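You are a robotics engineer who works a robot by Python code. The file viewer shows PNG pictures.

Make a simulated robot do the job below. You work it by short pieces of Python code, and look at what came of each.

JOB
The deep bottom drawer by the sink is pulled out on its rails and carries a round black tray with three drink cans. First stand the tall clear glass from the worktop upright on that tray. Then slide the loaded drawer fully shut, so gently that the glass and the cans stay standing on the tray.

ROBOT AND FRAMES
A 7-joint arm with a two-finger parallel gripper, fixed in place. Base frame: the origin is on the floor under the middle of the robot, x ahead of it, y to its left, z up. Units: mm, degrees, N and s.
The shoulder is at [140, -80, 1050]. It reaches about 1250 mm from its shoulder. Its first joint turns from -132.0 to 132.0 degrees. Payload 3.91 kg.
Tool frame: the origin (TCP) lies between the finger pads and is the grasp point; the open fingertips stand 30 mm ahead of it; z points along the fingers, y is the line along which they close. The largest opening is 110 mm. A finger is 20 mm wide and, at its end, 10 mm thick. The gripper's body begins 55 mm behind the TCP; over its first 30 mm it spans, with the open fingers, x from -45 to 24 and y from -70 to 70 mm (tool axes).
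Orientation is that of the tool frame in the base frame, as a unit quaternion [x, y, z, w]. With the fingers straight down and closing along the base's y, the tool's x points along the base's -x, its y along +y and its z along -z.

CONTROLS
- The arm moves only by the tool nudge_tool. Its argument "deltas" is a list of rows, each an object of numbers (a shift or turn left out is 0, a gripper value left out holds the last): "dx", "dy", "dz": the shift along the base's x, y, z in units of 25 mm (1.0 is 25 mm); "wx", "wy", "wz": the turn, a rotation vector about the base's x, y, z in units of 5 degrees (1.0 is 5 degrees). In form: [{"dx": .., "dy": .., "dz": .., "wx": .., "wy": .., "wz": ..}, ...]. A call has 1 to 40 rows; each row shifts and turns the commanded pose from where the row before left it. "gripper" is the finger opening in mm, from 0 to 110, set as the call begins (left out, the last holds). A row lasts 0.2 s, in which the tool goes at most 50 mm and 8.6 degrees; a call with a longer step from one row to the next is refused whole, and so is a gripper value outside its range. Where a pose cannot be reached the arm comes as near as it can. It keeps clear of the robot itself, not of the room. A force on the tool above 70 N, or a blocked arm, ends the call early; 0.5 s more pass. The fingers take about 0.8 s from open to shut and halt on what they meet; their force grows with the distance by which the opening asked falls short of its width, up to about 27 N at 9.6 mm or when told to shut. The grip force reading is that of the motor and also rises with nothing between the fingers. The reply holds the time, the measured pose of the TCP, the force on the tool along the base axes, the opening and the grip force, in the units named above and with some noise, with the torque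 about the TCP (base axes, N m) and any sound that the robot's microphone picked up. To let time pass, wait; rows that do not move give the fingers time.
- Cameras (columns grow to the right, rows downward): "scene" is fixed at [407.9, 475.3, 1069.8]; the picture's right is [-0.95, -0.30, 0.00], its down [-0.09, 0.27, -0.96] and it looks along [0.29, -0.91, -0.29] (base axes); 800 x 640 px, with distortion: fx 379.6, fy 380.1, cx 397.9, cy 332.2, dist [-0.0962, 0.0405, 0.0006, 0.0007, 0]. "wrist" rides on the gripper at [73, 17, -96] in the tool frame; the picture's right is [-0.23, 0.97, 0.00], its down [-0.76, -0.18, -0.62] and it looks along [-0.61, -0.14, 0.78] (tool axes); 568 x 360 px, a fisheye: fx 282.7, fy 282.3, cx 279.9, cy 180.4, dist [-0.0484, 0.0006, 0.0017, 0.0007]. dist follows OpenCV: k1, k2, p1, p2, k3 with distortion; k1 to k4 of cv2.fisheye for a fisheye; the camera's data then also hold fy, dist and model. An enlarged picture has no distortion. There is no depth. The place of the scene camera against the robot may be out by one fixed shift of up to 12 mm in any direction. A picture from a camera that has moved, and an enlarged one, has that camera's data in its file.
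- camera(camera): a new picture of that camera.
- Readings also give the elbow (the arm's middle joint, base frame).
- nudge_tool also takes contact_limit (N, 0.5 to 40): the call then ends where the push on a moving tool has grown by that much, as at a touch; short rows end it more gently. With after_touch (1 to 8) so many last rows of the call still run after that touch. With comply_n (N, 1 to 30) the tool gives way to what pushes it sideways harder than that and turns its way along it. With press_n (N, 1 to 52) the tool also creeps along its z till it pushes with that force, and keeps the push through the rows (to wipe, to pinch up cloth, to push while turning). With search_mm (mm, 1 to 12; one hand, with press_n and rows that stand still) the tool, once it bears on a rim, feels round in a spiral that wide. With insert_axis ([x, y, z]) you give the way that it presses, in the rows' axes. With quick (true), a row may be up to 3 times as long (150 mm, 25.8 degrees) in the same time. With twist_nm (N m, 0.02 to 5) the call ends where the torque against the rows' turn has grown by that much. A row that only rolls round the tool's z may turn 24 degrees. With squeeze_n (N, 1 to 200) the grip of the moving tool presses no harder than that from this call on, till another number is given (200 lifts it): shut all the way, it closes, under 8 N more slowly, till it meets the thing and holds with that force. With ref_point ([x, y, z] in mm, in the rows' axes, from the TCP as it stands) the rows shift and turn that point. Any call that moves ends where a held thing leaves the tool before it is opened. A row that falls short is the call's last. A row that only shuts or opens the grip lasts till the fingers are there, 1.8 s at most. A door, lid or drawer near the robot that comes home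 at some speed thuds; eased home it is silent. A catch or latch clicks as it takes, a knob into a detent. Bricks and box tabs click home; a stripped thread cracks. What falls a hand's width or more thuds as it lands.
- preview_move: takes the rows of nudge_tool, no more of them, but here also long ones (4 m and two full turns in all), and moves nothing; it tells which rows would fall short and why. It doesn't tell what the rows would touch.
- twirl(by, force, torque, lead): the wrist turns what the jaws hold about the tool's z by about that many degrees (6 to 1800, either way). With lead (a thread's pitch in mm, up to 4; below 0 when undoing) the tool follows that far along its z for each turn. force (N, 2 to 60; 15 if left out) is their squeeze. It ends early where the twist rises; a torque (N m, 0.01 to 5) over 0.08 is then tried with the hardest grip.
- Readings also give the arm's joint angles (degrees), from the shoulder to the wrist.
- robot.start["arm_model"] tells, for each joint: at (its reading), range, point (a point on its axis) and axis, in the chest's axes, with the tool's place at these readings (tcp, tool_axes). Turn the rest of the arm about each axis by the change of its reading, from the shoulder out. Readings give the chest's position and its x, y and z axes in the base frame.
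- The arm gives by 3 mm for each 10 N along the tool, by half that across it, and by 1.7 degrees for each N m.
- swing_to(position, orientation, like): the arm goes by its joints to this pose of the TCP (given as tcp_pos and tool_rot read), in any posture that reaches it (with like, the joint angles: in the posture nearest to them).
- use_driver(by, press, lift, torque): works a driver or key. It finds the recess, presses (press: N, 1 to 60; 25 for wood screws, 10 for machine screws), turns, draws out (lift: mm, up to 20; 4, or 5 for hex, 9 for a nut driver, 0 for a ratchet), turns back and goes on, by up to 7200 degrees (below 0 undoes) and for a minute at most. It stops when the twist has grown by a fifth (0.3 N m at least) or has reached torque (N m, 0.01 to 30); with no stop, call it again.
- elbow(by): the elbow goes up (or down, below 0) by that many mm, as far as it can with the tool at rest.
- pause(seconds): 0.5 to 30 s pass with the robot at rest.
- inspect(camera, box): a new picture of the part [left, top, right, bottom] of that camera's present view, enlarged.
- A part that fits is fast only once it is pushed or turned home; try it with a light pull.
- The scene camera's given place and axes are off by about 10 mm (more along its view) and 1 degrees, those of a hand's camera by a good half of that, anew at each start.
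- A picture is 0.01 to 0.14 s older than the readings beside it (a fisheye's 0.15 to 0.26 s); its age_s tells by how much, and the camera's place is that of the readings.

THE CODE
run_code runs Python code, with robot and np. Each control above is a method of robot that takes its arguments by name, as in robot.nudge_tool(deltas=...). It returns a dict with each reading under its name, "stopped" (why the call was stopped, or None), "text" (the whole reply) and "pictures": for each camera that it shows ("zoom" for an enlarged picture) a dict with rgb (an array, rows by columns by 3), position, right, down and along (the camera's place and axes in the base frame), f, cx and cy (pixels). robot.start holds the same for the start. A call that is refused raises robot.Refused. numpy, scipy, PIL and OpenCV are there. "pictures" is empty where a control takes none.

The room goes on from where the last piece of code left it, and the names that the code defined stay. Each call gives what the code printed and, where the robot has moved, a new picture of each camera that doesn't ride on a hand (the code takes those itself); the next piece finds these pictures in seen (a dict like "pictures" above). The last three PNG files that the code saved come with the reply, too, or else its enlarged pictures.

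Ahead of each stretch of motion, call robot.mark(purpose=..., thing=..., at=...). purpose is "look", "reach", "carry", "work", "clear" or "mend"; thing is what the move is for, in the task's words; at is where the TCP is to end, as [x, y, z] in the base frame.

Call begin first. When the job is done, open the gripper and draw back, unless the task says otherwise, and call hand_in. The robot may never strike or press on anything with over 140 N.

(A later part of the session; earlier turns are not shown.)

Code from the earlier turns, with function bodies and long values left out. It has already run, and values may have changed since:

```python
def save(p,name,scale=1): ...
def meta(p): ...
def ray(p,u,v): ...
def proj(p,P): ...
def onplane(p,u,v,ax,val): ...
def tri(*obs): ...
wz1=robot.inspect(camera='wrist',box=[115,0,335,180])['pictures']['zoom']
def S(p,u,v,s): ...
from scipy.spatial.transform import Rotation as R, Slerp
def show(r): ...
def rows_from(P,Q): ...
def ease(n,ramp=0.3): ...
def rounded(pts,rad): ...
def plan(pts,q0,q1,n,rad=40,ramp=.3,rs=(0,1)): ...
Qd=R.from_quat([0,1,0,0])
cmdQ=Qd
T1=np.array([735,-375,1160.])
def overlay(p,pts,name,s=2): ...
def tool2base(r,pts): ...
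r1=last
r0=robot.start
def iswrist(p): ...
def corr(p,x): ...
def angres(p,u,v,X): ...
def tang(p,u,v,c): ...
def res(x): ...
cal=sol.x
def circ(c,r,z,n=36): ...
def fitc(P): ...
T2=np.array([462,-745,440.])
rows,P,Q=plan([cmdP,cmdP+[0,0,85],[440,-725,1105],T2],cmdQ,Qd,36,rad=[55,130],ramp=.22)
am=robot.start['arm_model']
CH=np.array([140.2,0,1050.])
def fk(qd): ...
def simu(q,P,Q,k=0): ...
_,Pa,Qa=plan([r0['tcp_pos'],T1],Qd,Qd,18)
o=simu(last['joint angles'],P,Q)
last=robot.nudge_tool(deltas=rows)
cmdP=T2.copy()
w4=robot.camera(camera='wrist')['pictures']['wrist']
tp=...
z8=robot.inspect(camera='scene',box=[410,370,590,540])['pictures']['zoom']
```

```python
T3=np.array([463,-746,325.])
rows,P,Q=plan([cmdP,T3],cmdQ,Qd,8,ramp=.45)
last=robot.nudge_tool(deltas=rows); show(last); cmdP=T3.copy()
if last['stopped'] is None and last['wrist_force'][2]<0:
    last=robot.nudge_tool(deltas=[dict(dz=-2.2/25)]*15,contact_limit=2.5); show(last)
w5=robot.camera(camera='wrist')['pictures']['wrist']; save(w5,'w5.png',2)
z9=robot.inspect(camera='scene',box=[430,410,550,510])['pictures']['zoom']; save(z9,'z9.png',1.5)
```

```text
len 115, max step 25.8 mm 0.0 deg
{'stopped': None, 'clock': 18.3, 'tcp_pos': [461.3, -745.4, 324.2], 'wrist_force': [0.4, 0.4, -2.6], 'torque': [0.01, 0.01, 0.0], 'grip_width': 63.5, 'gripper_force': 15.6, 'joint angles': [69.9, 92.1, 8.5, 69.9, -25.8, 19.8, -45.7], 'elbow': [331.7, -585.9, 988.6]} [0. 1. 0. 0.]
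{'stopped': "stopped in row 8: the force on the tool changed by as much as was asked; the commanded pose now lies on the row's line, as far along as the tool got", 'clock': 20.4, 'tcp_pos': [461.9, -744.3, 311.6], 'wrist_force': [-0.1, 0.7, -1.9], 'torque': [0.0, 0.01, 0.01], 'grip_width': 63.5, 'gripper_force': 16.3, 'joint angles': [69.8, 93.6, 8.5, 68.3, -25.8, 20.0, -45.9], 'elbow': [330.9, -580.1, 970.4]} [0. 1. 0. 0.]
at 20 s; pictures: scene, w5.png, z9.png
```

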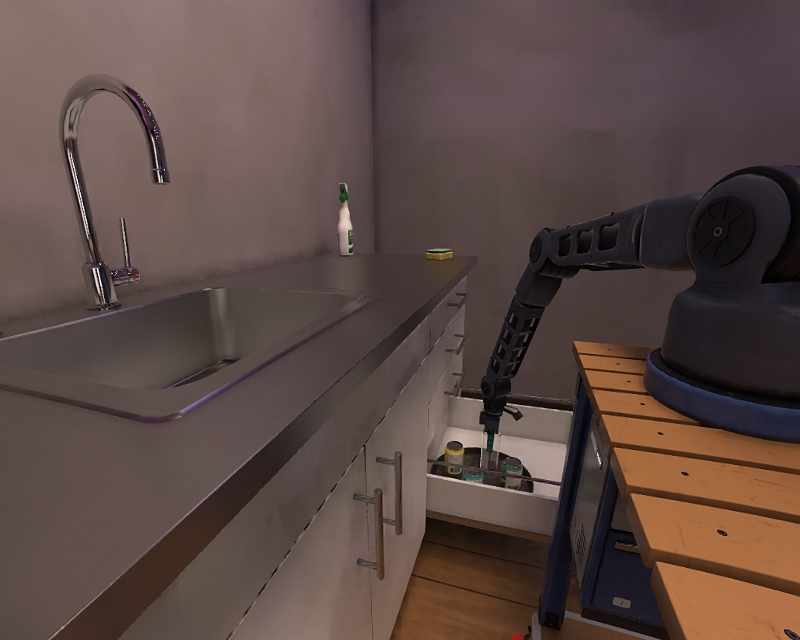

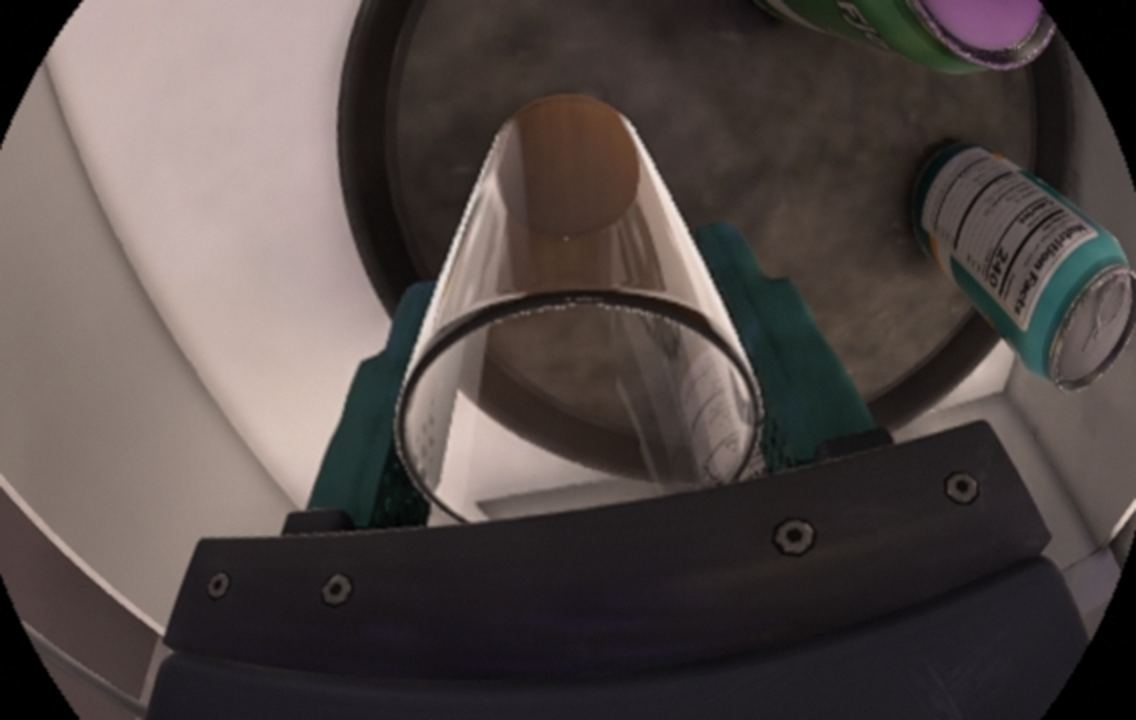

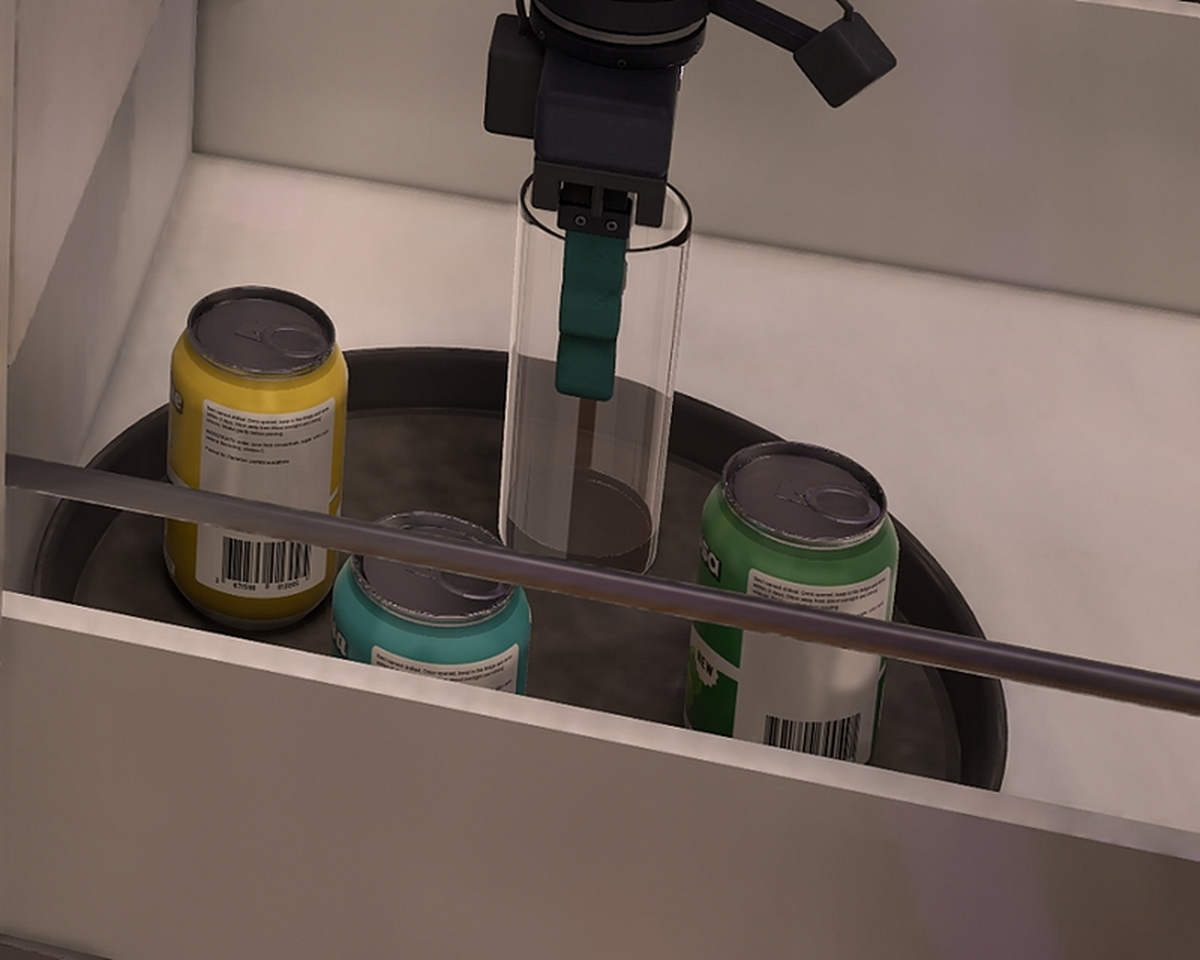

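```python
last=robot.pause(seconds=0.6); print(last['text'])
cmdP=np.array([463,-746,last['tcp_pos'][2]+0.5])
a=np.radians(28); zt=np.array([np.cos(a),0,-np.sin(a)]); xt=np.array([0,1.,0]); Qh=R.from_matrix(np.stack([xt,np.cross(zt,xt),zt],1))
H=np.array([106,-731.5,389.]); PRE=H-zt*85
rows,P,Q=plan([cmdP,[463,-746,470],[90,-731.5,570],PRE],cmdQ,Qh,24,rad=[85,110],ramp=.3,rs=(.14,.97))
o=simu(last['joint angles'],P,Q)
def hand_pts(op):
    g=lambda xs,ys,zs: np.array(np.meshgrid(np.linspace(*xs,5),np.linspace(*ys,7),np.linspace(*zs,7))).reshape(3,-1).T
    return np.vstack([g((-10,10),(op/2,op/2+10),(-55,30)),g((-10,10),(-op/2-10,-op/2),(-55,30)),g((-12,12),(op/2,op/2+18),(-55,3)),g((-12,12),(-op/2-18,-op/2),(-55,3)),g((-45,24),(-70,70),(-105,-55)),g((60,105),(-5,40),(-130,-85)),g((-45,45),(-45,45),(-250,-105))])
def boxd(X,lo,hi): return np.linalg.norm(np.maximum(0,np.maximum(np.array(lo)-X,X-np.array(hi))),axis=1).min()
def clear(p,r,op,dx=0):
    X=r.apply(hand_pts(op))+p
    return [round(boxd(X,*b)) for b in (([144+dx,-1032,130],[162+dx,-430,440]),([100+dx,-832,383],[112+dx,-631,395]),([575,-832,505],[620,-631,518]),([575,-832,651],[620,-631,664]),([619,-1100,442],[700,0,900]))]
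for p,r,(q_,pts) in zip(P,Q,o): print(p.round(0),q_.round(0),pts[3].round(0),clear(p,r,92))
_,P2,Q2=plan([PRE,H-zt*14,H-zt*14+[475,0,0]],Qh,Qh,14,rad=1,ramp=.01)
o2=simu(o[-1][0],P2,Q2)
for p,r,(q_,pts) in zip(P2,Q2,o2): print(p.round(0),q_.round(0),pts[3].round(0),clear(p,r,40,max(0,p[0]-(H-zt*14)[0])))
print(robot.preview_move(deltas=rows+rows_from(P2,Q2))['text'])
```

```text
clock: 21.0
tcp_pos: [461.9, -744.4, 311.6]
tool_rot: [0.0, 1.0, 0.0, 0.0]
wrist_force: [-0.4, 0.2, -1.9]
mean force: [0.03, 0.18, -1.94]
torque: [0.0, 0.0, 0.02]
grip_width: 63.5
gripper_force: 16.7
joint angles: [69.8, 93.6, 8.5, 68.3, -25.8, 20.0, -45.9]
elbow: [330.9, -580.1, 970.4]
chest position: [140.8, 0.5, 1049.3]
chest axes: [[1.0, -0.0001, -0.0001], [0.0001, 1.0, 0.0002], [0.0001, -0.0002, 1.0]]
len 639, max step 38.0 mm 10.1 deg
[ 463. -746.  312.] [ 70.  94.   9.  68. -26.  20. -46.] [ 331. -582.  972.] [196, 246, 67, 111, 111]
[ 463. -746.  313.] [ 70.  94.   9.  68. -26.  20. -46.] [ 331. -582.  973.] [196, 246, 67, 111, 111]
[ 463. -746.  317.] [ 70.  93.   9.  69. -26.  20. -46.] [ 332. -582.  977.] [196, 246, 67, 108, 111]
[ 463. -746.  327.] [ 70.  92.   9.  70. -26.  20. -46.] [ 332. -584.  988.] [196, 247, 67, 100, 111]
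[ 463. -746.  345.] [ 70.  90.   8.  72. -26.  20. -45.] [ 332. -585. 1007.] [196, 249, 67, 87, 111]
[ 463. -746.  372.] [ 70.  87.   8.  75. -26.  20. -45.] [ 332. -587. 1034.] [197, 254, 67, 73, 111]
[ 462. -746.  404.] [ 70.  84.   8.  79. -26.  20. -45.] [ 331. -588. 1066.] [201, 262, 68, 68, 112]
[ 452. -746.  440.] [ 71.  80.   9.  83. -25.  19. -45.] [ 319. -590. 1102.] [202, 267, 78, 79, 122]
[ 428. -745.  469.] [ 76.  77.  11.  86. -24.  20. -46.] [ 281. -598. 1130.] [192, 259, 100, 107, 144]
[ 395. -743.  488.] [ 83.  76.  16.  89. -22.  22. -48.] [ 216. -609. 1141.] [170, 237, 136, 144, 175]
[ 358. -742.  498.] [ 91.  76.  21.  90. -18.  24. -50.] [ 143. -615. 1139.] [146, 212, 175, 179, 210]
[ 322. -741.  508.] [ 99.  77.  25.  91. -15.  26. -51.] [  71. -612. 1132.] [131, 192, 214, 213, 248]
[ 285. -739.  518.] [107.  78.  29.  92. -11.  29. -52.] [   5. -600. 1122.] [97, 163, 244, 249, 288]
[ 248. -738.  528.] [114.  80.  32.  92.  -8.  32. -52.] [ -55. -582. 1111.] [68, 135, 276, 289, 319]
[ 211. -736.  537.] [120.  81.  34.  92.  -4.  35. -52.] [-109. -559. 1099.] [49, 115, 310, 324, 352]
[ 174. -735.  546.] [126.  82.  36.  92.  -0.  39. -51.] [-156. -533. 1087.] [45, 101, 346, 354, 387]
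[ 136. -733.  547.] [131.  84.  37.  91.   4.  42. -50.] [-196. -506. 1068.] [48, 89, 384, 389, 425]
[ 101. -732.  535.] [135.  87.  38.  88.   7.  45. -48.] [-227. -479. 1039.] [57, 76, 420, 426, 462]
[  73. -732.  511.] [138.  91.  38.  85.  10.  47. -47.] [-245. -460. 1006.] [70, 60, 449, 460, 492]
[  55. -732.  483.] [139.  94.  37.  81.  11.  49. -47.] [-249. -451.  977.] [81, 52, 467, 486, 511]
[  44. -732.  459.] [139.  96.  37.  78.  11.  51. -48.] [-246. -449.  955.] [70, 52, 479, 503, 522]
[  37. -732.  443.] [139.  98.  36.  76.  10.  52. -48.] [-243. -448.  940.] [66, 58, 486, 515, 529]
[  33. -732.  433.] [139.  99.  36.  74.  10.  52. -49.] [-241. -447.  932.] [65, 63, 491, 522, 533]
[  31. -732.  429.] [139.  99.  36.  74.  10.  53. -49.] [-240. -447.  929.] [65, 64, 493, 525, 535]
[  31. -732.  429.] [139.  99.  36.  74.  10.  53. -49.] [-240. -447.  928.] [65, 64, 493, 526, 535]
len 546, max step 39.4 mm 0.0 deg
[  31. -732.  429.] [139.  99.  36.  74.  10.  53. -49.] [-240. -447.  928.] [72, 50, 507, 545, 547]
[  63. -732.  412.] [137. 101.  36.  74.  10.  50. -49.] [-226. -455.  912.] [40, 20, 478, 523, 515]
[  99. -732.  396.] [135. 103.  37.  74.  11.  48. -49.] [-211. -464.  896.] [10, 12, 446, 499, 481]
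[ 138. -732.  396.] [134. 103.  38.  75.  11.  45. -49.] [-198. -474.  893.] [10, 12, 408, 465, 442]
[ 177. -732.  396.] [132. 104.  39.  77.  12.  41. -48.] [-184. -484.  888.] [10, 12, 370, 432, 402]
[ 217. -732.  396.] [130. 104.  40.  78.  12.  38. -48.] [-168. -494.  883.] [10, 12, 332, 400, 363]
[ 256. -732.  396.] [128. 105.  41.  79.  13.  36. -47.] [-151. -504.  877.] [10, 12, 295, 369, 324]
[ 296. -732.  396.] [125. 106.  43.  79.  14.  33. -47.] [-131. -514.  870.] [10, 12, 258, 339, 285]
[ 335. -732.  396.] [123. 107.  44.  79.  14.  31. -47.] [-110. -523.  863.] [10, 12, 222, 306, 246]
[ 374. -732.  396.] [120. 108.  45.  79.  15.  28. -46.] [ -87. -533.  856.] [10, 12, 187, 274, 207]
[ 414. -732.  396.] [117. 109.  47.  78.  15.  26. -45.] [ -63. -541.  849.] [10, 12, 155, 244, 168]
[ 453. -732.  396.] [114. 109.  48.  77.  16.  24. -45.] [ -36. -549.  842.] [10, 12, 127, 217, 130]
[ 493. -732.  396.] [111. 110.  50.  76.  17.  23. -44.] [  -8. -556.  836.] [10, 12, 99, 194, 92]
[ 532. -732.  396.] [108. 111.  51.  74.  17.  21. -44.] [  22. -561.  829.] [10, 12, 63, 176, 58]
[ 569. -732.  396.] [104. 112.  53.  72.  18.  20. -43.] [  51. -565.  824.] [10, 12, 31, 159, 33]
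every row is in reach
at 21 s; pictures: scene
```

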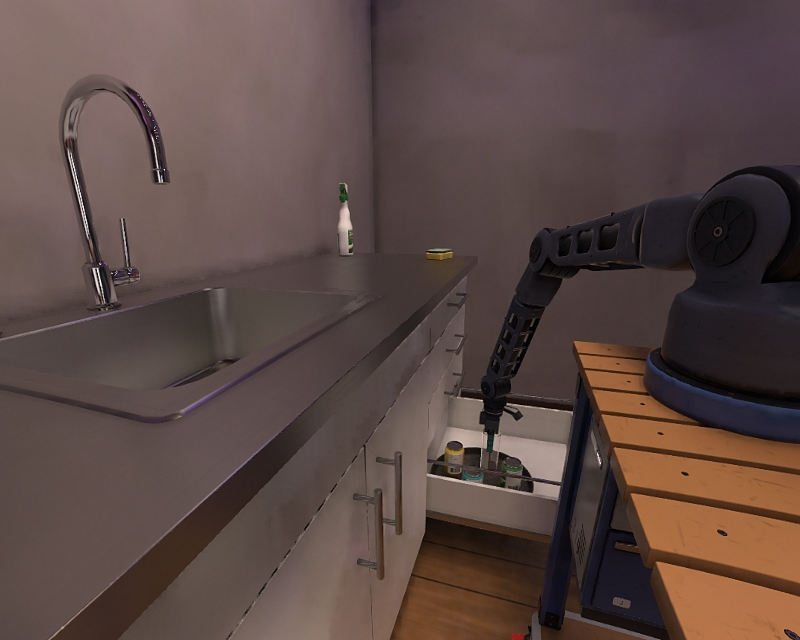

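```python
def ori(yaw,tilt): return R.from_euler('y',-tilt,degrees=True)*R.from_euler('z',-yaw,degrees=True)*Qd
print((ori(90,62)*Qh.inv()).magnitude())
M=np.array([290,-739,535.])
for yw,tl in ((45,25),(70,10),(85,0),(20,40),(0,50)):
    ra,Pa,Qa=plan([cmdP,[463,-746,480],M],Qd,ori(yw,tl),16,rad=95,ramp=.3,rs=(.2,1))
    rb,Pb,Qb=plan([M,[75,-731.5,560],PRE],ori(yw,tl),Qh,14,rad=105,ramp=.3)
    oo=simu(last['joint angles'],np.vstack([Pa,Pb,P2]),Qa+Qb+Q2)
    print(yw,tl,[ (oo[i][0].round(0).tolist(),oo[i][1][3].round(0).tolist()) for i in (16,31,-1)], np.min([clear(p,r,92) for p,r in zip(np.vstack([Pa,Pb]),Qa+Qb)],0))
```

```text
2.4196749845665633e-16
len 326, max step 29.1 mm 7.6 deg
len 324, max step 33.1 mm 5.9 deg
45 25 [([107.0, 75.0, 28.0, 100.0, -12.0, 12.0, -42.0], [2.0, -594.0, 1156.0]), ([141.0, 101.0, 39.0, 74.0, 4.0, 52.0, -45.0], [-249.0, -432.0, 915.0]), ([106.0, 113.0, 55.0, 72.0, 11.0, 20.0, -38.0], [45.0, -559.0, 814.0])] [ 51  57  67  68 111]
len 326, max step 29.1 mm 10.5 deg
len 324, max step 33.1 mm 5.7 deg
70 10 [([89.0, 68.0, 10.0, 100.0, 1.0, 11.0, -16.0], [160.0, -598.0, 1209.0]), ([141.0, 101.0, 39.0, 74.0, 4.0, 52.0, -45.0], [-249.0, -433.0, 915.0]), ([105.0, 113.0, 55.0, 72.0, 11.0, 20.0, -38.0], [45.0, -559.0, 815.0])] [ 55  59  66  68 110]
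len 326, max step 29.1 mm 12.6 deg
len 324, max step 33.1 mm 6.3 deg
85 0 [([76.0, 68.0, -2.0, 99.0, 8.0, 14.0, 1.0], [268.0, -581.0, 1215.0]), ([141.0, 101.0, 40.0, 74.0, 4.0, 52.0, -45.0], [-250.0, -431.0, 913.0]), ([106.0, 113.0, 55.0, 72.0, 10.0, 20.0, -37.0], [44.0, -558.0, 813.0])] [ 60  60  61  67 105]
len 326, max step 29.1 mm 6.6 deg
len 324, max step 33.1 mm 7.4 deg
20 40 [([123.0, 86.0, 44.0, 98.0, -24.0, 18.0, -68.0], [-132.0, -549.0, 1054.0]), ([142.0, 101.0, 40.0, 74.0, 2.0, 52.0, -44.0], [-252.0, -427.0, 910.0]), ([106.0, 114.0, 55.0, 72.0, 9.0, 20.0, -36.0], [43.0, -557.0, 811.0])] [ 52  56  67  69 111]
len 326, max step 29.1 mm 7.4 deg
len 324, max step 33.1 mm 9.2 deg
0 50 [([133.0, 97.0, 54.0, 96.0, -34.0, 25.0, -87.0], [-195.0, -497.0, 959.0]), ([143.0, 102.0, 42.0, 74.0, -0.0, 52.0, -42.0], [-256.0, -421.0, 904.0]), ([106.0, 114.0, 56.0, 72.0, 6.0, 20.0, -34.0], [40.0, -554.0, 807.0])] [ 52  55  67  69 111]
at 21 s; pictures: none, as the robot has not moved
```

```python
QM=ori(55,17)
ra,Pa,Qa=plan([cmdP,[463,-746,490],M],Qd,QM,17,rad=95,ramp=.3,rs=(.2,1))
robot.mark(purpose='clear',thing='tall clear glass',at=M.tolist())
last=robot.nudge_tool(deltas=[dict(dx=0)],gripper=94); show(last)
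assert last['grip_width']>88
last=robot.nudge_tool(deltas=ra); show(last); cmdP=M.copy(); cmdQ=QM; r6=last
w6=robot.camera(camera='wrist')['pictures']['wrist']; save(w6,'w6.png',2)
z10=robot.inspect(camera='scene',box=[430,410,550,510])['pictures']['zoom']; save(z10,'z10.png',1.5)
```

```text
len 331, max step 27.8 mm 8.0 deg
{'stopped': None, 'clock': 21.7, 'tcp_pos': [460.8, -745.4, 311.0], 'wrist_force': [-0.1, 0.6, 0.1], 'torque': [0.0, -0.02, -0.01], 'grip_width': 94.4, 'gripper_force': 0.1, 'joint angles': [69.9, 93.6, 8.6, 68.2, -25.8, 20.0, -46.0], 'elbow': [330.9, -580.1, 970.4]} [0. 1. 0. 0.]
{'stopped': None, 'clock': 25.4, 'tcp_pos': [289.1, -737.0, 534.1], 'wrist_force': [0.3, 0.8, -0.7], 'torque': [0.0, -0.01, 0.02], 'grip_width': 94.4, 'gripper_force': 0.0, 'joint angles': [97.9, 70.7, 19.2, 99.9, -5.8, 11.1, -30.7], 'elbow': [83.3, -600.8, 1187.9]} [0.455 0.878 0.07  0.13 ]
at 25 s; pictures: scene, w6.png, z10.png
```

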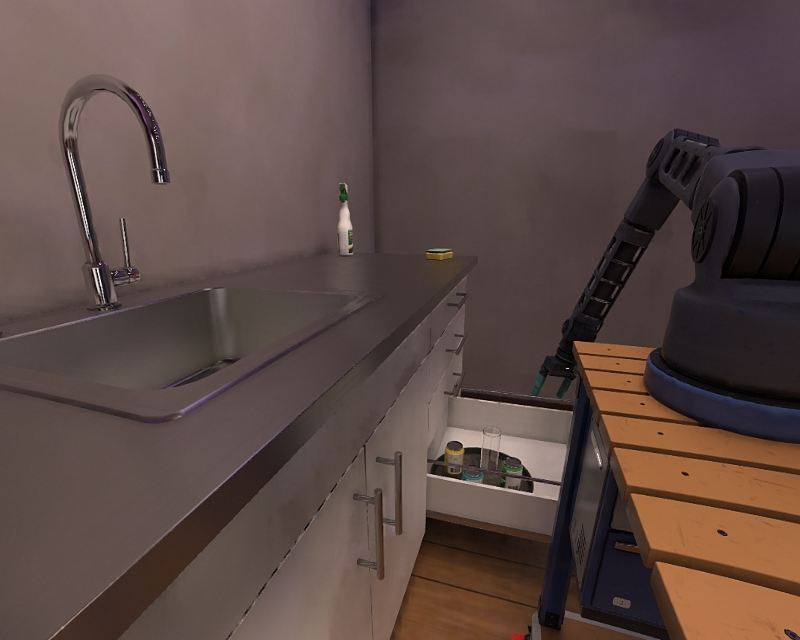

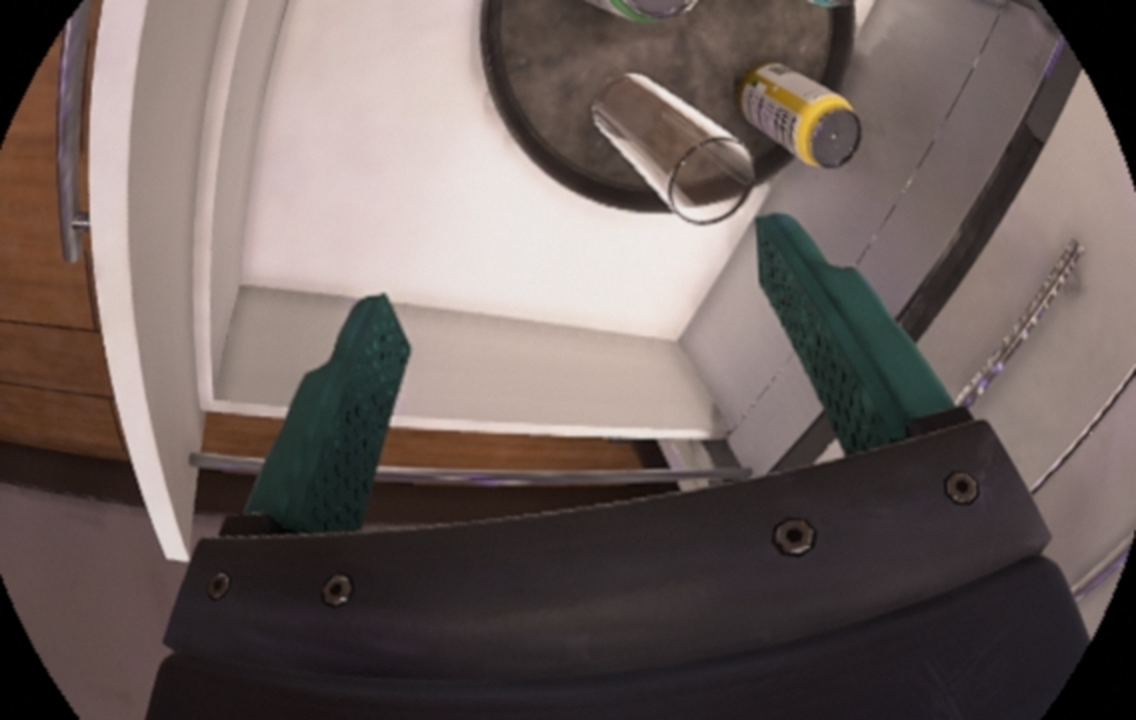

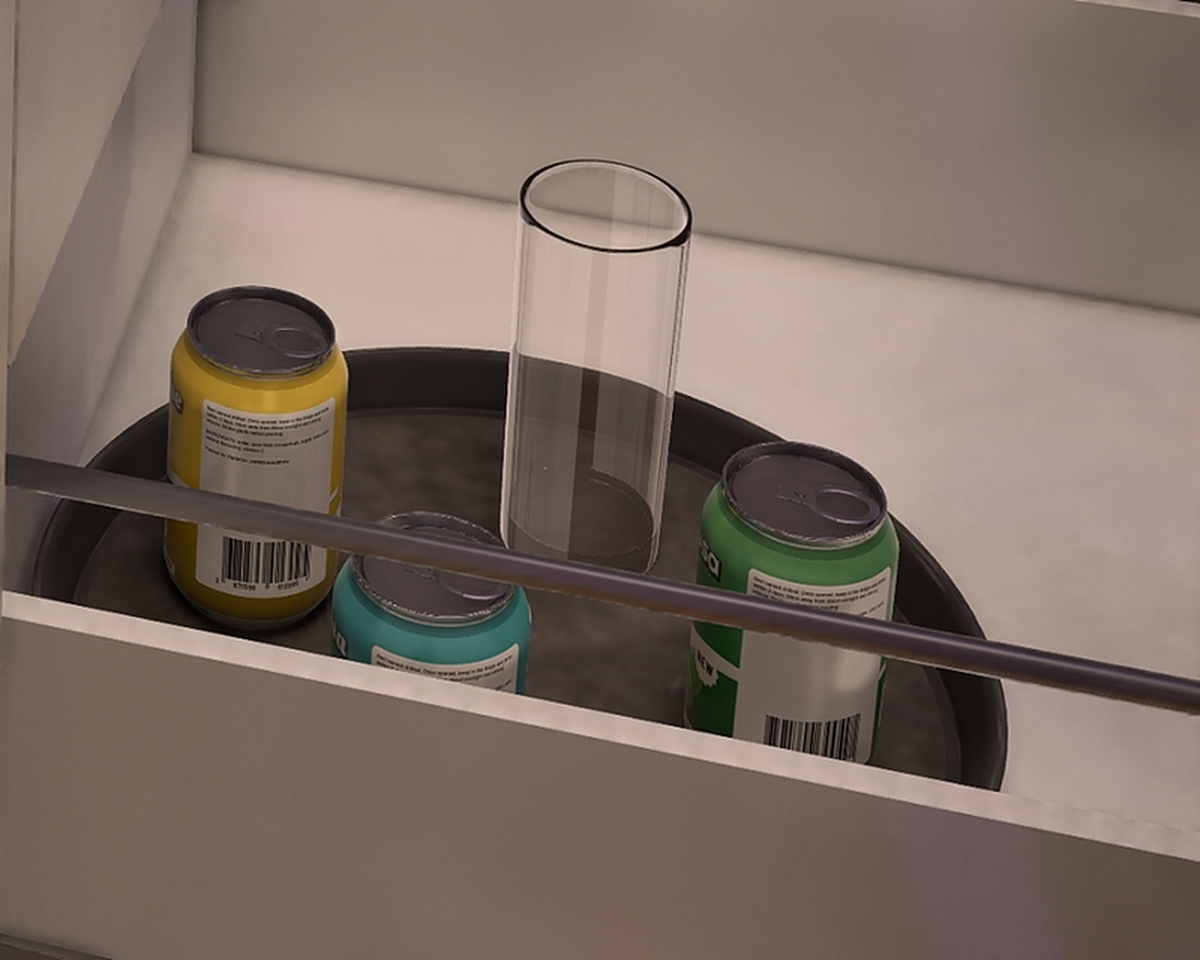

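```python
c6=corr(w6,cal); c1=corr(wz1,cal)
print('handle -y end',tri(S(c6,72,260,2),S(c1,433,419,2)))
print('front top corner',tri(S(c6,167,558,2),S(c1,195,558,2)),tri(S(c6,188,561,2),S(c1,209,582,2)))
print('floor seen',[onplane(*S(c6,*uv,2),2,0).round(0) for uv in ((0,160),(60,10),(0,440))])
rb,Pb,Qb=plan([M,[70,-731.5,555],PRE],QM,Qh,16,rad=105,ramp=.3)
print([clear(p,r,50)[:2] for p,r in zip(Pb,Qb)])
print(robot.preview_move(deltas=rb+rows_from(P2,Q2))['text'])
wz6=robot.inspect(camera='wrist',box=[0,0,150,200])['pictures']['zoom']; save(wz6,'wz6.png',2)
```

```text
handle -y end (array([ 104.6, -830.7,  393.1]), [0.5, 0.5])
front top corner (array([  143.2, -1029. ,   439.1]), [0.7, 0.7]) (array([  159.9, -1028.7,   439.8]), [1.2, 1.2])
floor seen [array([-244., -965.,    0.]), array([-148., -773.,   -0.]), array([ -420., -1543.,     0.])]
len 323, max step 28.8 mm 5.0 deg
[[118, 184], [117, 183], [112, 179], [100, 167], [84, 151], [68, 134], [61, 121], [61, 111], [62, 103], [67, 94], [72, 81], [75, 69], [70, 59], [67, 53], [69, 53], [70, 53], [70, 52]]
every row is in reach
at 25 s; pictures: scene, wz6.png
```

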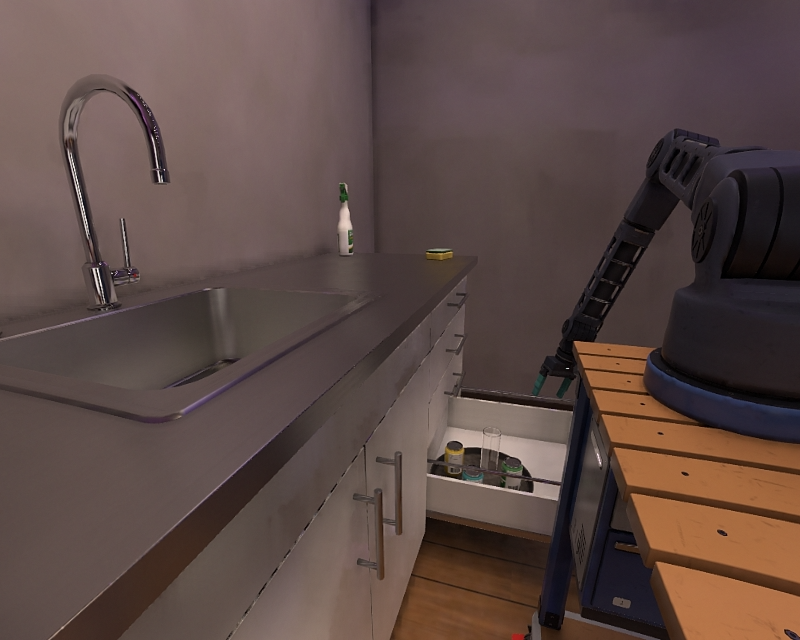

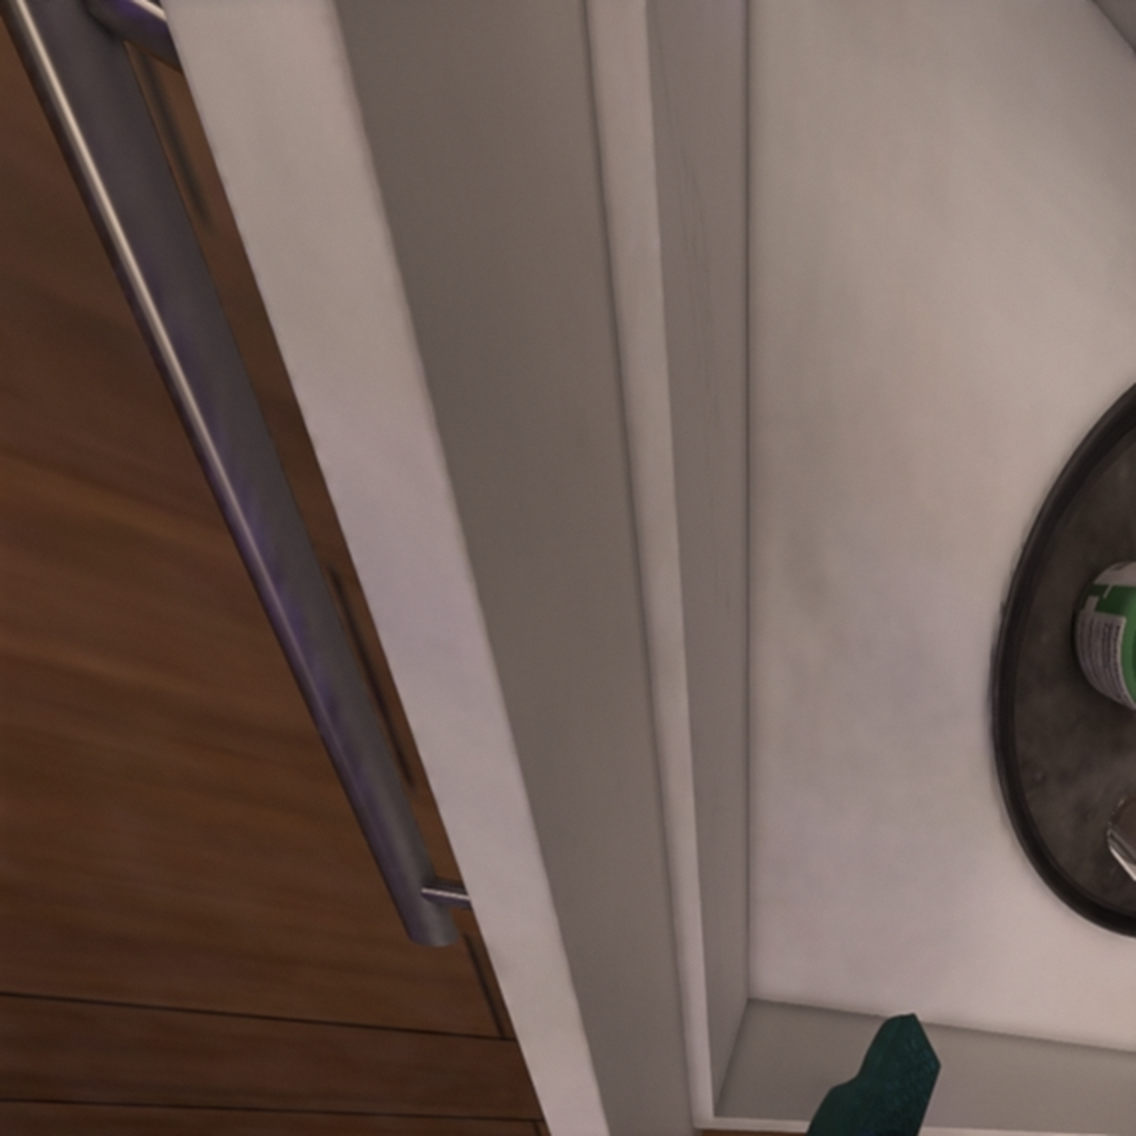

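```python
H=np.array([105,-731,392.]); PRE=H-zt*70
rb,Pb,Qb=plan([M,[65,-731,545],PRE],QM,Qh,16,rad=100,ramp=.3)
print(np.min([clear(p,r,60)[:2] for p,r in zip(Pb,Qb)],0))
robot.mark(purpose='reach',thing='handle of the bottom drawer',at=(H-zt*14).round(0).tolist())
last=robot.nudge_tool(deltas=rb,gripper=38); show(last); cmdP=PRE.copy(); cmdQ=Qh; r7=last
print(PRE,np.degrees((R.from_quat(last['tool_rot'])*Qh.inv()).magnitude()))
w7=robot.camera(camera='wrist')['pictures']['wrist']
hp=np.vstack([[[H[0],y,H[2]] for y in np.linspace(-831,-631,21)],[[143,y,439] for y in np.linspace(-1029,-629,21)],[[143,-811,392],[143,-651,392]]])
overlay(corr(w7,cal),hp,'w7.png',2)
```

```text
len 315, max step 28.2 mm 5.0 deg
[52 44]
{'stopped': None, 'clock': 29.1, 'tcp_pos': [42.0, -730.3, 423.0], 'wrist_force': [-0.8, 0.1, 0.4], 'torque': [0.0, 0.02, 0.0], 'grip_width': 37.5, 'gripper_force': 0.2, 'joint angles': [126.2, 93.3, 18.0, 74.3, 38.3, 57.4, -65.6], 'elbow': [-165.8, -521.5, 976.3]} [0.607 0.607 0.362 0.364]
[  43.194 -731.     424.863] 0.2889124066286856
at 29 s; pictures: scene, w7.png
```

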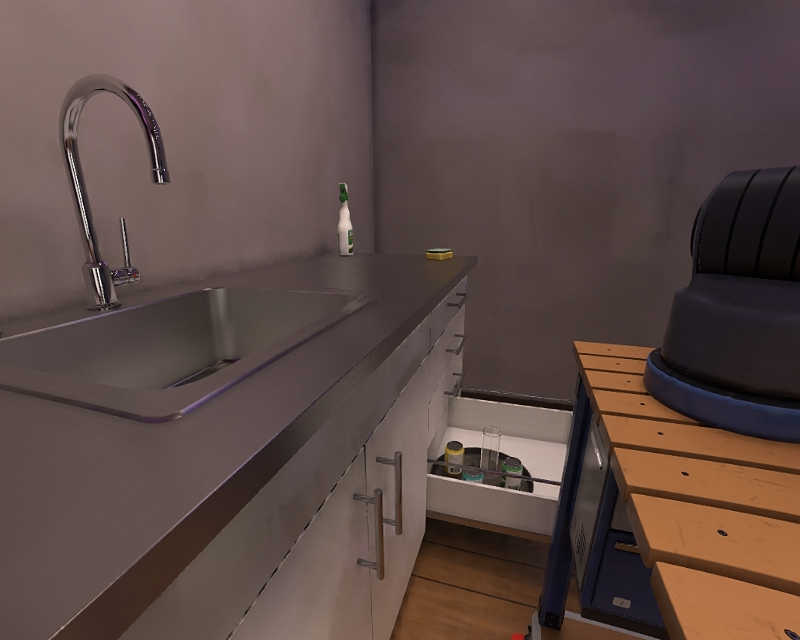

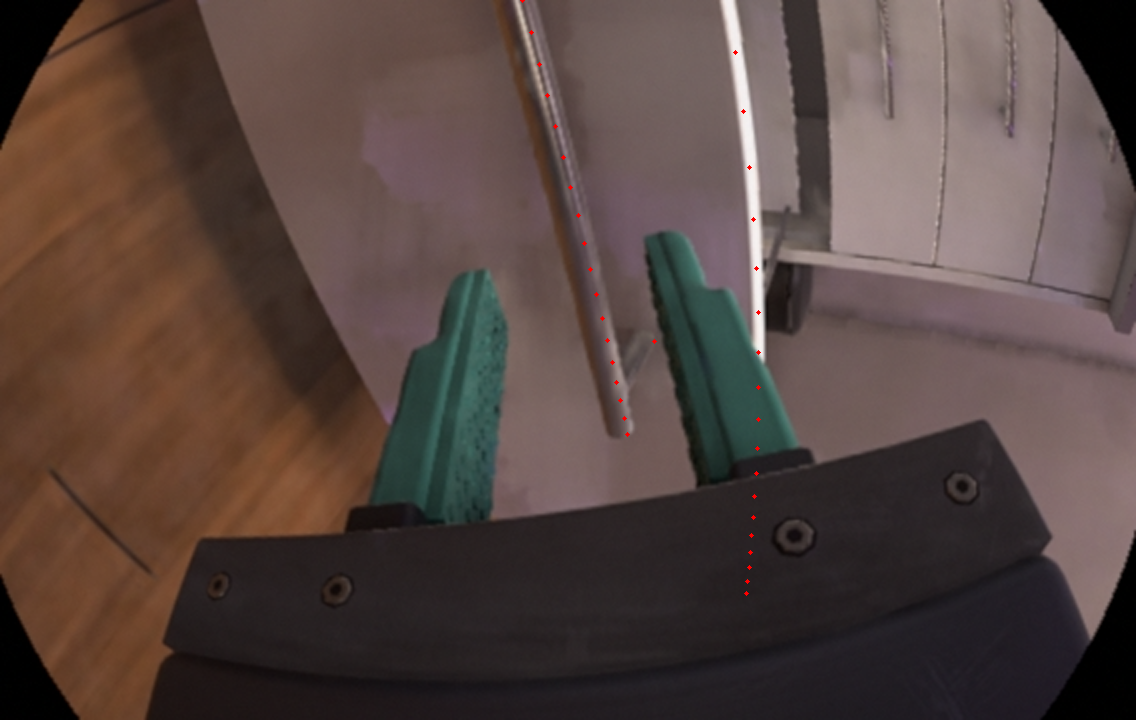

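```python
c7=corr(w7,cal); cz6=corr(wz6,cal)
obs=[S(c7,517,5,2),S(c7,540,100,2),S(c7,567,200,2),S(c7,591,300,2),S(c7,617,420,2),S(cz6,432,940,2),S(cz6,250,500,2),S(cz6,135,200,2),S(c1,433,419,2),S(c1,694,348,2)]
A=[];b=[]
for ob in obs:
    o,d=ray(*ob); n=np.array([d[2],-d[0]]); n/=np.linalg.norm(n); A.append(n); b.append(n@o[[0,2]])
s=np.linalg.lstsq(np.array(A),np.array(b),rcond=None)[0]; print(s,np.array(A)@s-b)
print(tri(S(c7,621,433,2),S(c6,72,260,2),S(c1,433,419,2)))
print('foot',tri(S(c7,646,338,2),S(c1,484,467,2)))
print('cabinet corner',onplane(*S(c7,832,250,2),1,-1029))
overlay(c7,tool2base(r7,[[x,y,z] for x in (-10,10) for y in (-18.75,18.75) for z in (30,0,-30)]),'w7.png',2)
```

```text
[104.182 390.404] [ 0.123 -0.591 -0.224 -0.371 -1.11  -1.228 -1.512 -0.55   0.765  3.262]
(array([ 104.3, -831.5,  390.2]), [1.5, 1.3, 1.0])
foot (array([ 142.5, -810.3,  388.8]), [0.7, 0.7])
cabinet corner [  626.686 -1029.      440.465]
at 29 s; pictures: w7.png
```

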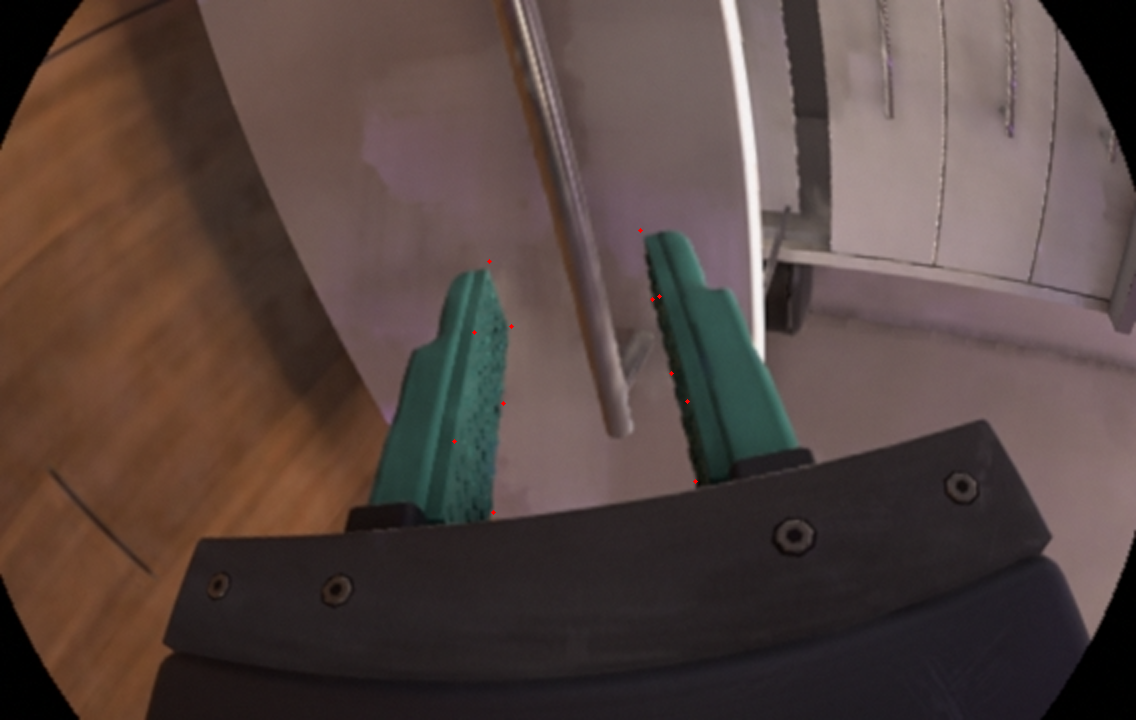

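```python
H=np.array([104.2,-731,390.3]); GP=H-zt*13
rows,P,Q=plan([np.array(last['tcp_pos']),GP],Qh,Qh,6,ramp=.45)
last=robot.nudge_tool(deltas=rows); show(last); print(GP)
assert last['stopped'] is None and np.linalg.norm(last['wrist_force'])<4
last=robot.nudge_tool(deltas=[dict(dx=0)],gripper=0,squeeze_n=26); show(last); print(last['mean force']); r8=last
w8=robot.camera(camera='wrist')['pictures']['wrist']; save(w8,'w8.png',2)
```

```text
len 57, max step 16.7 mm 0.0 deg
{'stopped': None, 'clock': 30.5, 'tcp_pos': [92.8, -732.4, 397.4], 'wrist_force': [0.5, 0.1, 0.0], 'torque': [0.04, -0.02, 0.0], 'grip_width': 37.5, 'gripper_force': 0.0, 'joint angles': [117.8, 94.4, 11.4, 73.9, 51.0, 58.8, -71.7], 'elbow': [-99.2, -558.2, 966.8]} [0.607 0.607 0.362 0.364]
[  92.722 -731.     396.403]
{'stopped': None, 'clock': 31.3, 'tcp_pos': [91.3, -731.7, 395.6], 'wrist_force': [-1.3, -0.6, -0.7], 'torque': [-0.05, -0.05, -0.07], 'grip_width': 11.8, 'gripper_force': 26.8, 'joint angles': [117.8, 94.5, 11.4, 73.7, 51.0, 58.8, -71.6], 'elbow': [-102.1, -559.7, 963.1]} [0.607 0.607 0.362 0.363]
[-0.73, -0.36, -0.16]
at 31 s; pictures: scene, w8.png
```

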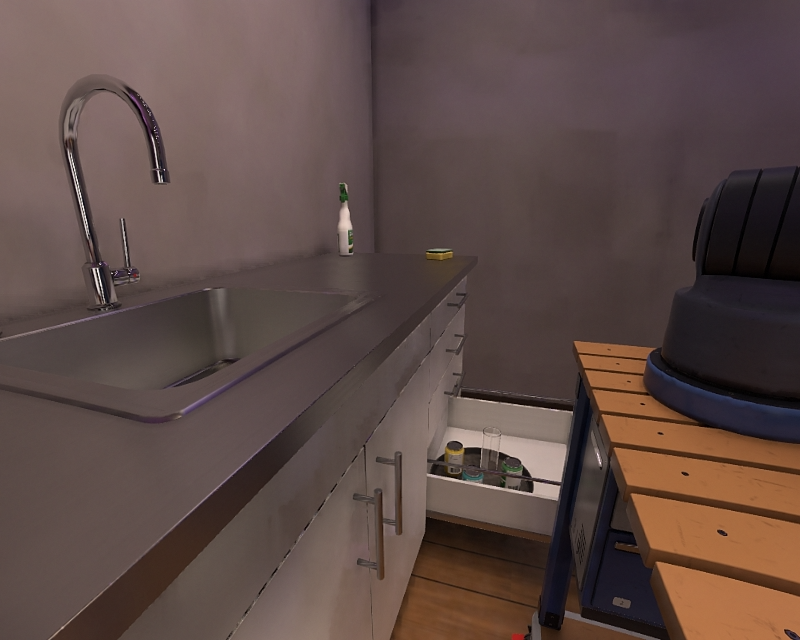

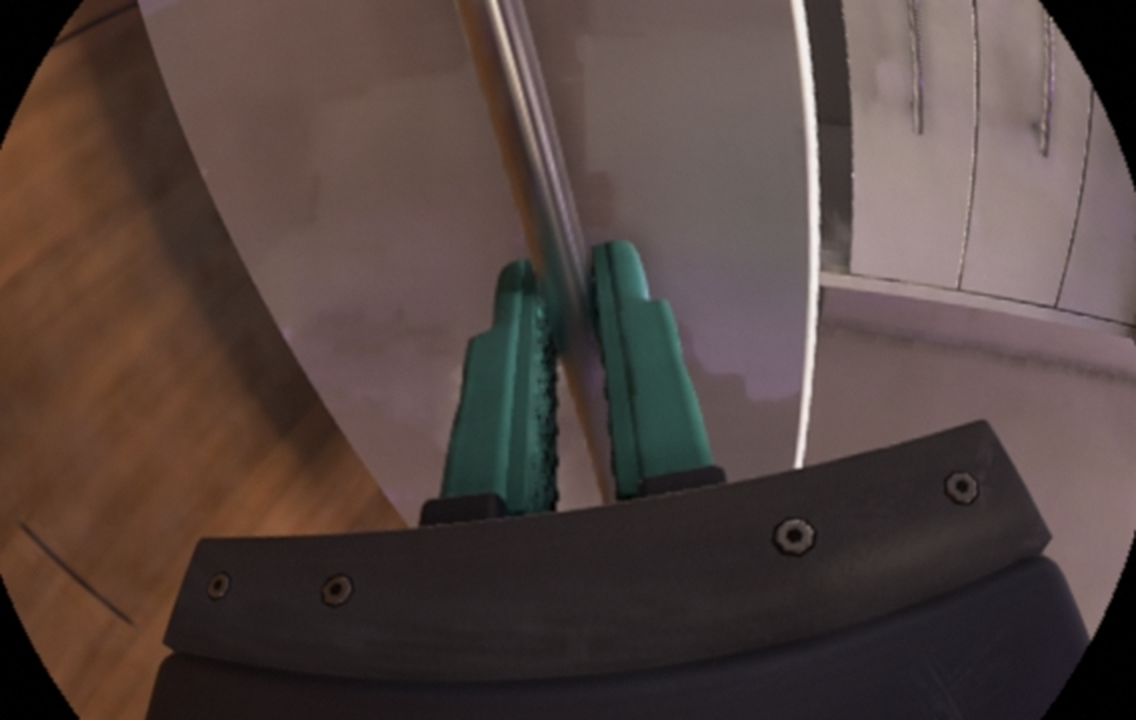

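```python
robot.mark(purpose='work',thing='bottom drawer, slide shut',at=[569,-731,396])
rows,P,Q=plan([GP,GP+[105,0,0]],Qh,Qh,15,ramp=.42)
last=robot.nudge_tool(deltas=rows); show(last)
w9=robot.camera(camera='wrist')['pictures']['wrist']; save(w9,'w9.png',2)
z11=robot.inspect(camera='scene',box=[410,390,580,530])['pictures']['zoom']; save(z11,'z11.png',1.5)
```

```text
len 105, max step 12.1 mm 0.0 deg
{'stopped': None, 'clock': 34.7, 'tcp_pos': [196.5, -729.7, 396.4], 'wrist_force': [-6.2, 0.3, -1.8], 'torque': [0.24, 0.16, -0.02], 'grip_width': 11.8, 'gripper_force': 27.1, 'joint angles': [113.5, 94.4, 16.1, 78.1, 54.8, 51.1, -73.0], 'elbow': [-61.0, -579.1, 965.9]} [0.608 0.607 0.36  0.362]
at 35 s; pictures: scene, w9.png, z11.png
```

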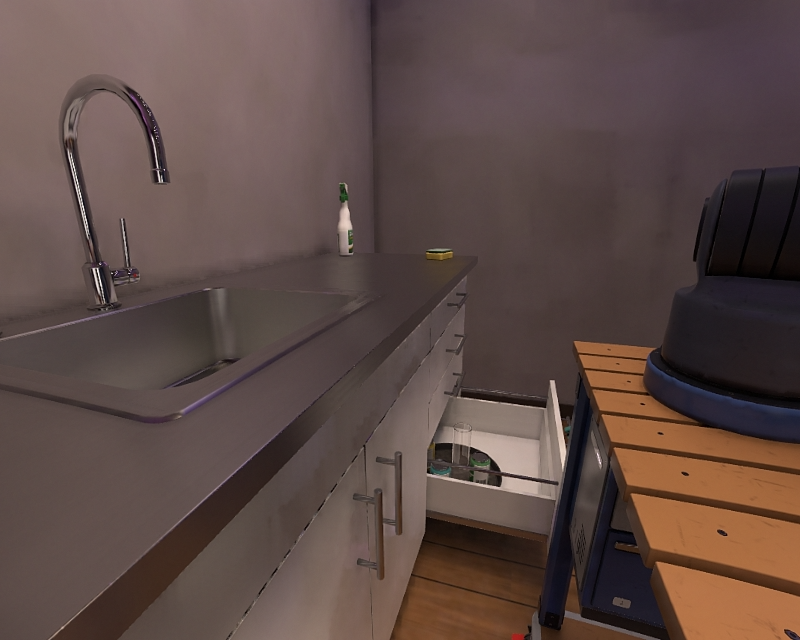

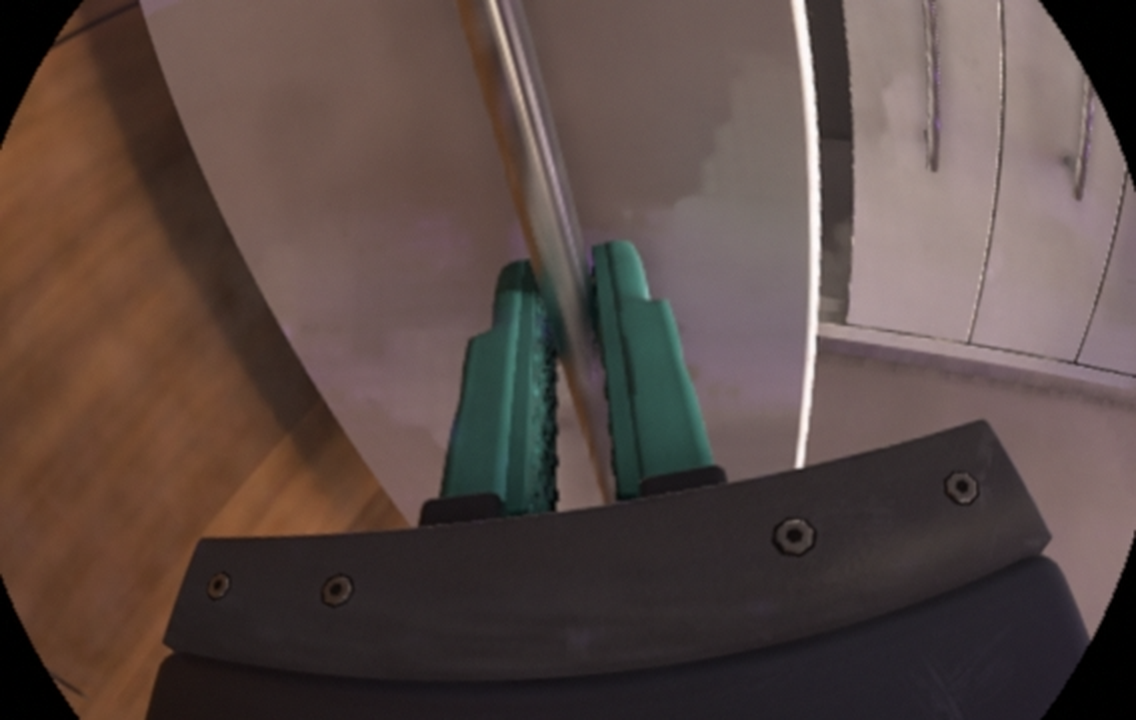

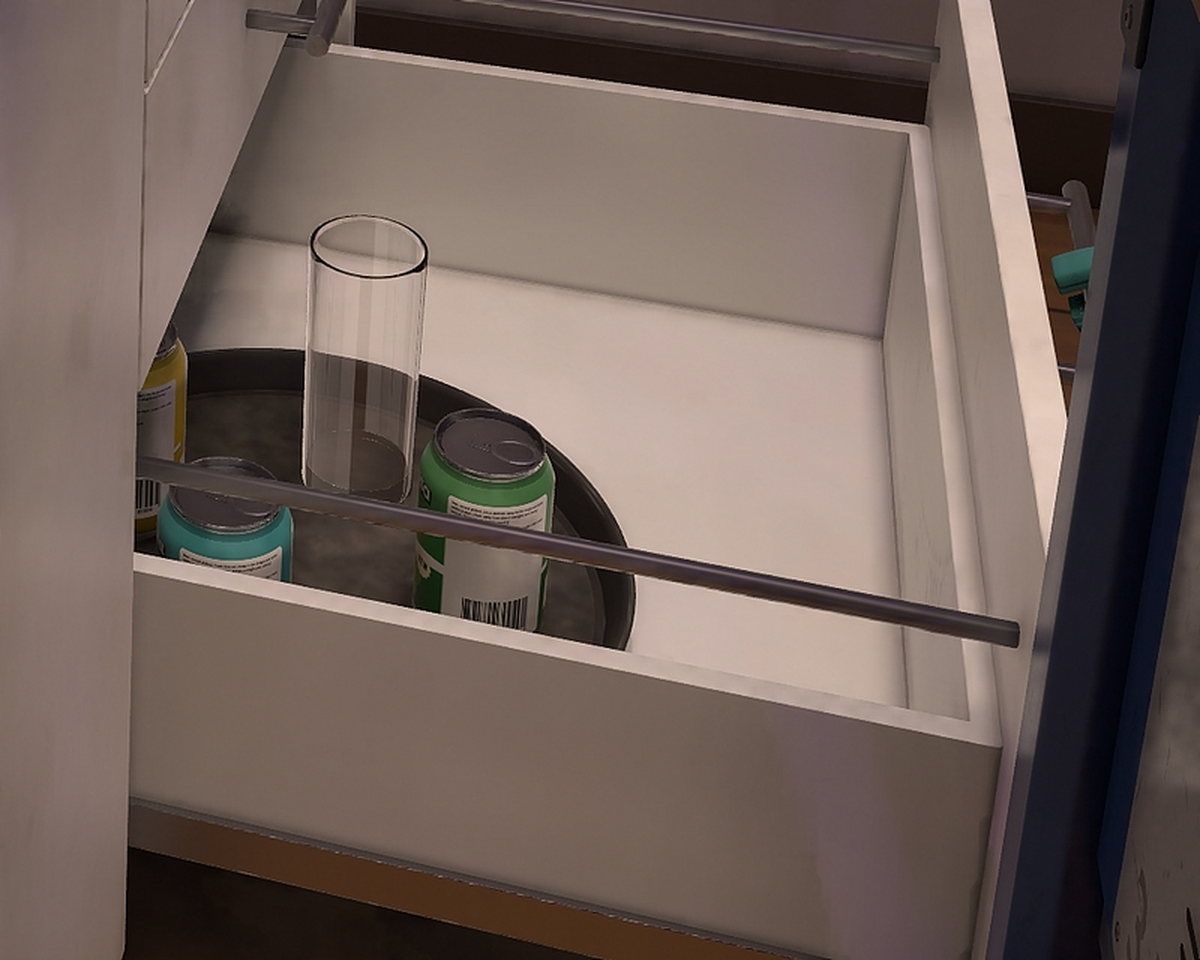

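```python
rows,P,Q=plan([GP+[105,0,0],GP+[447,0,0]],Qh,Qh,36,ramp=.2)
oo=simu(last['joint angles'],P,Q); print(oo[-1][0].round(0),oo[-1][1][3].round(0))
last=robot.nudge_tool(deltas=rows); show(last)
w10=robot.camera(camera='wrist')['pictures']['wrist']; save(w10,'w10.png',2)
z12=robot.inspect(camera='scene',box=[400,350,560,530])['pictures']['zoom']; save(z12,'z12.png',1.5)
```

```text
len 342, max step 11.9 mm 0.0 deg
[ 94. 100.  32.  74.  66.  33. -73.] [ 123. -606.  917.]
{'stopped': None, 'clock': 42.1, 'tcp_pos': [538.1, -732.1, 397.4], 'wrist_force': [-6.8, 0.8, -0.3], 'torque': [0.24, 0.09, 0.11], 'grip_width': 11.8, 'gripper_force': 27.0, 'joint angles': [94.4, 99.9, 31.4, 74.3, 66.2, 32.9, -72.6], 'elbow': [122.7, -605.9, 917.1]} [0.607 0.608 0.362 0.361]
at 42 s; pictures: scene, w10.png, z12.png
```

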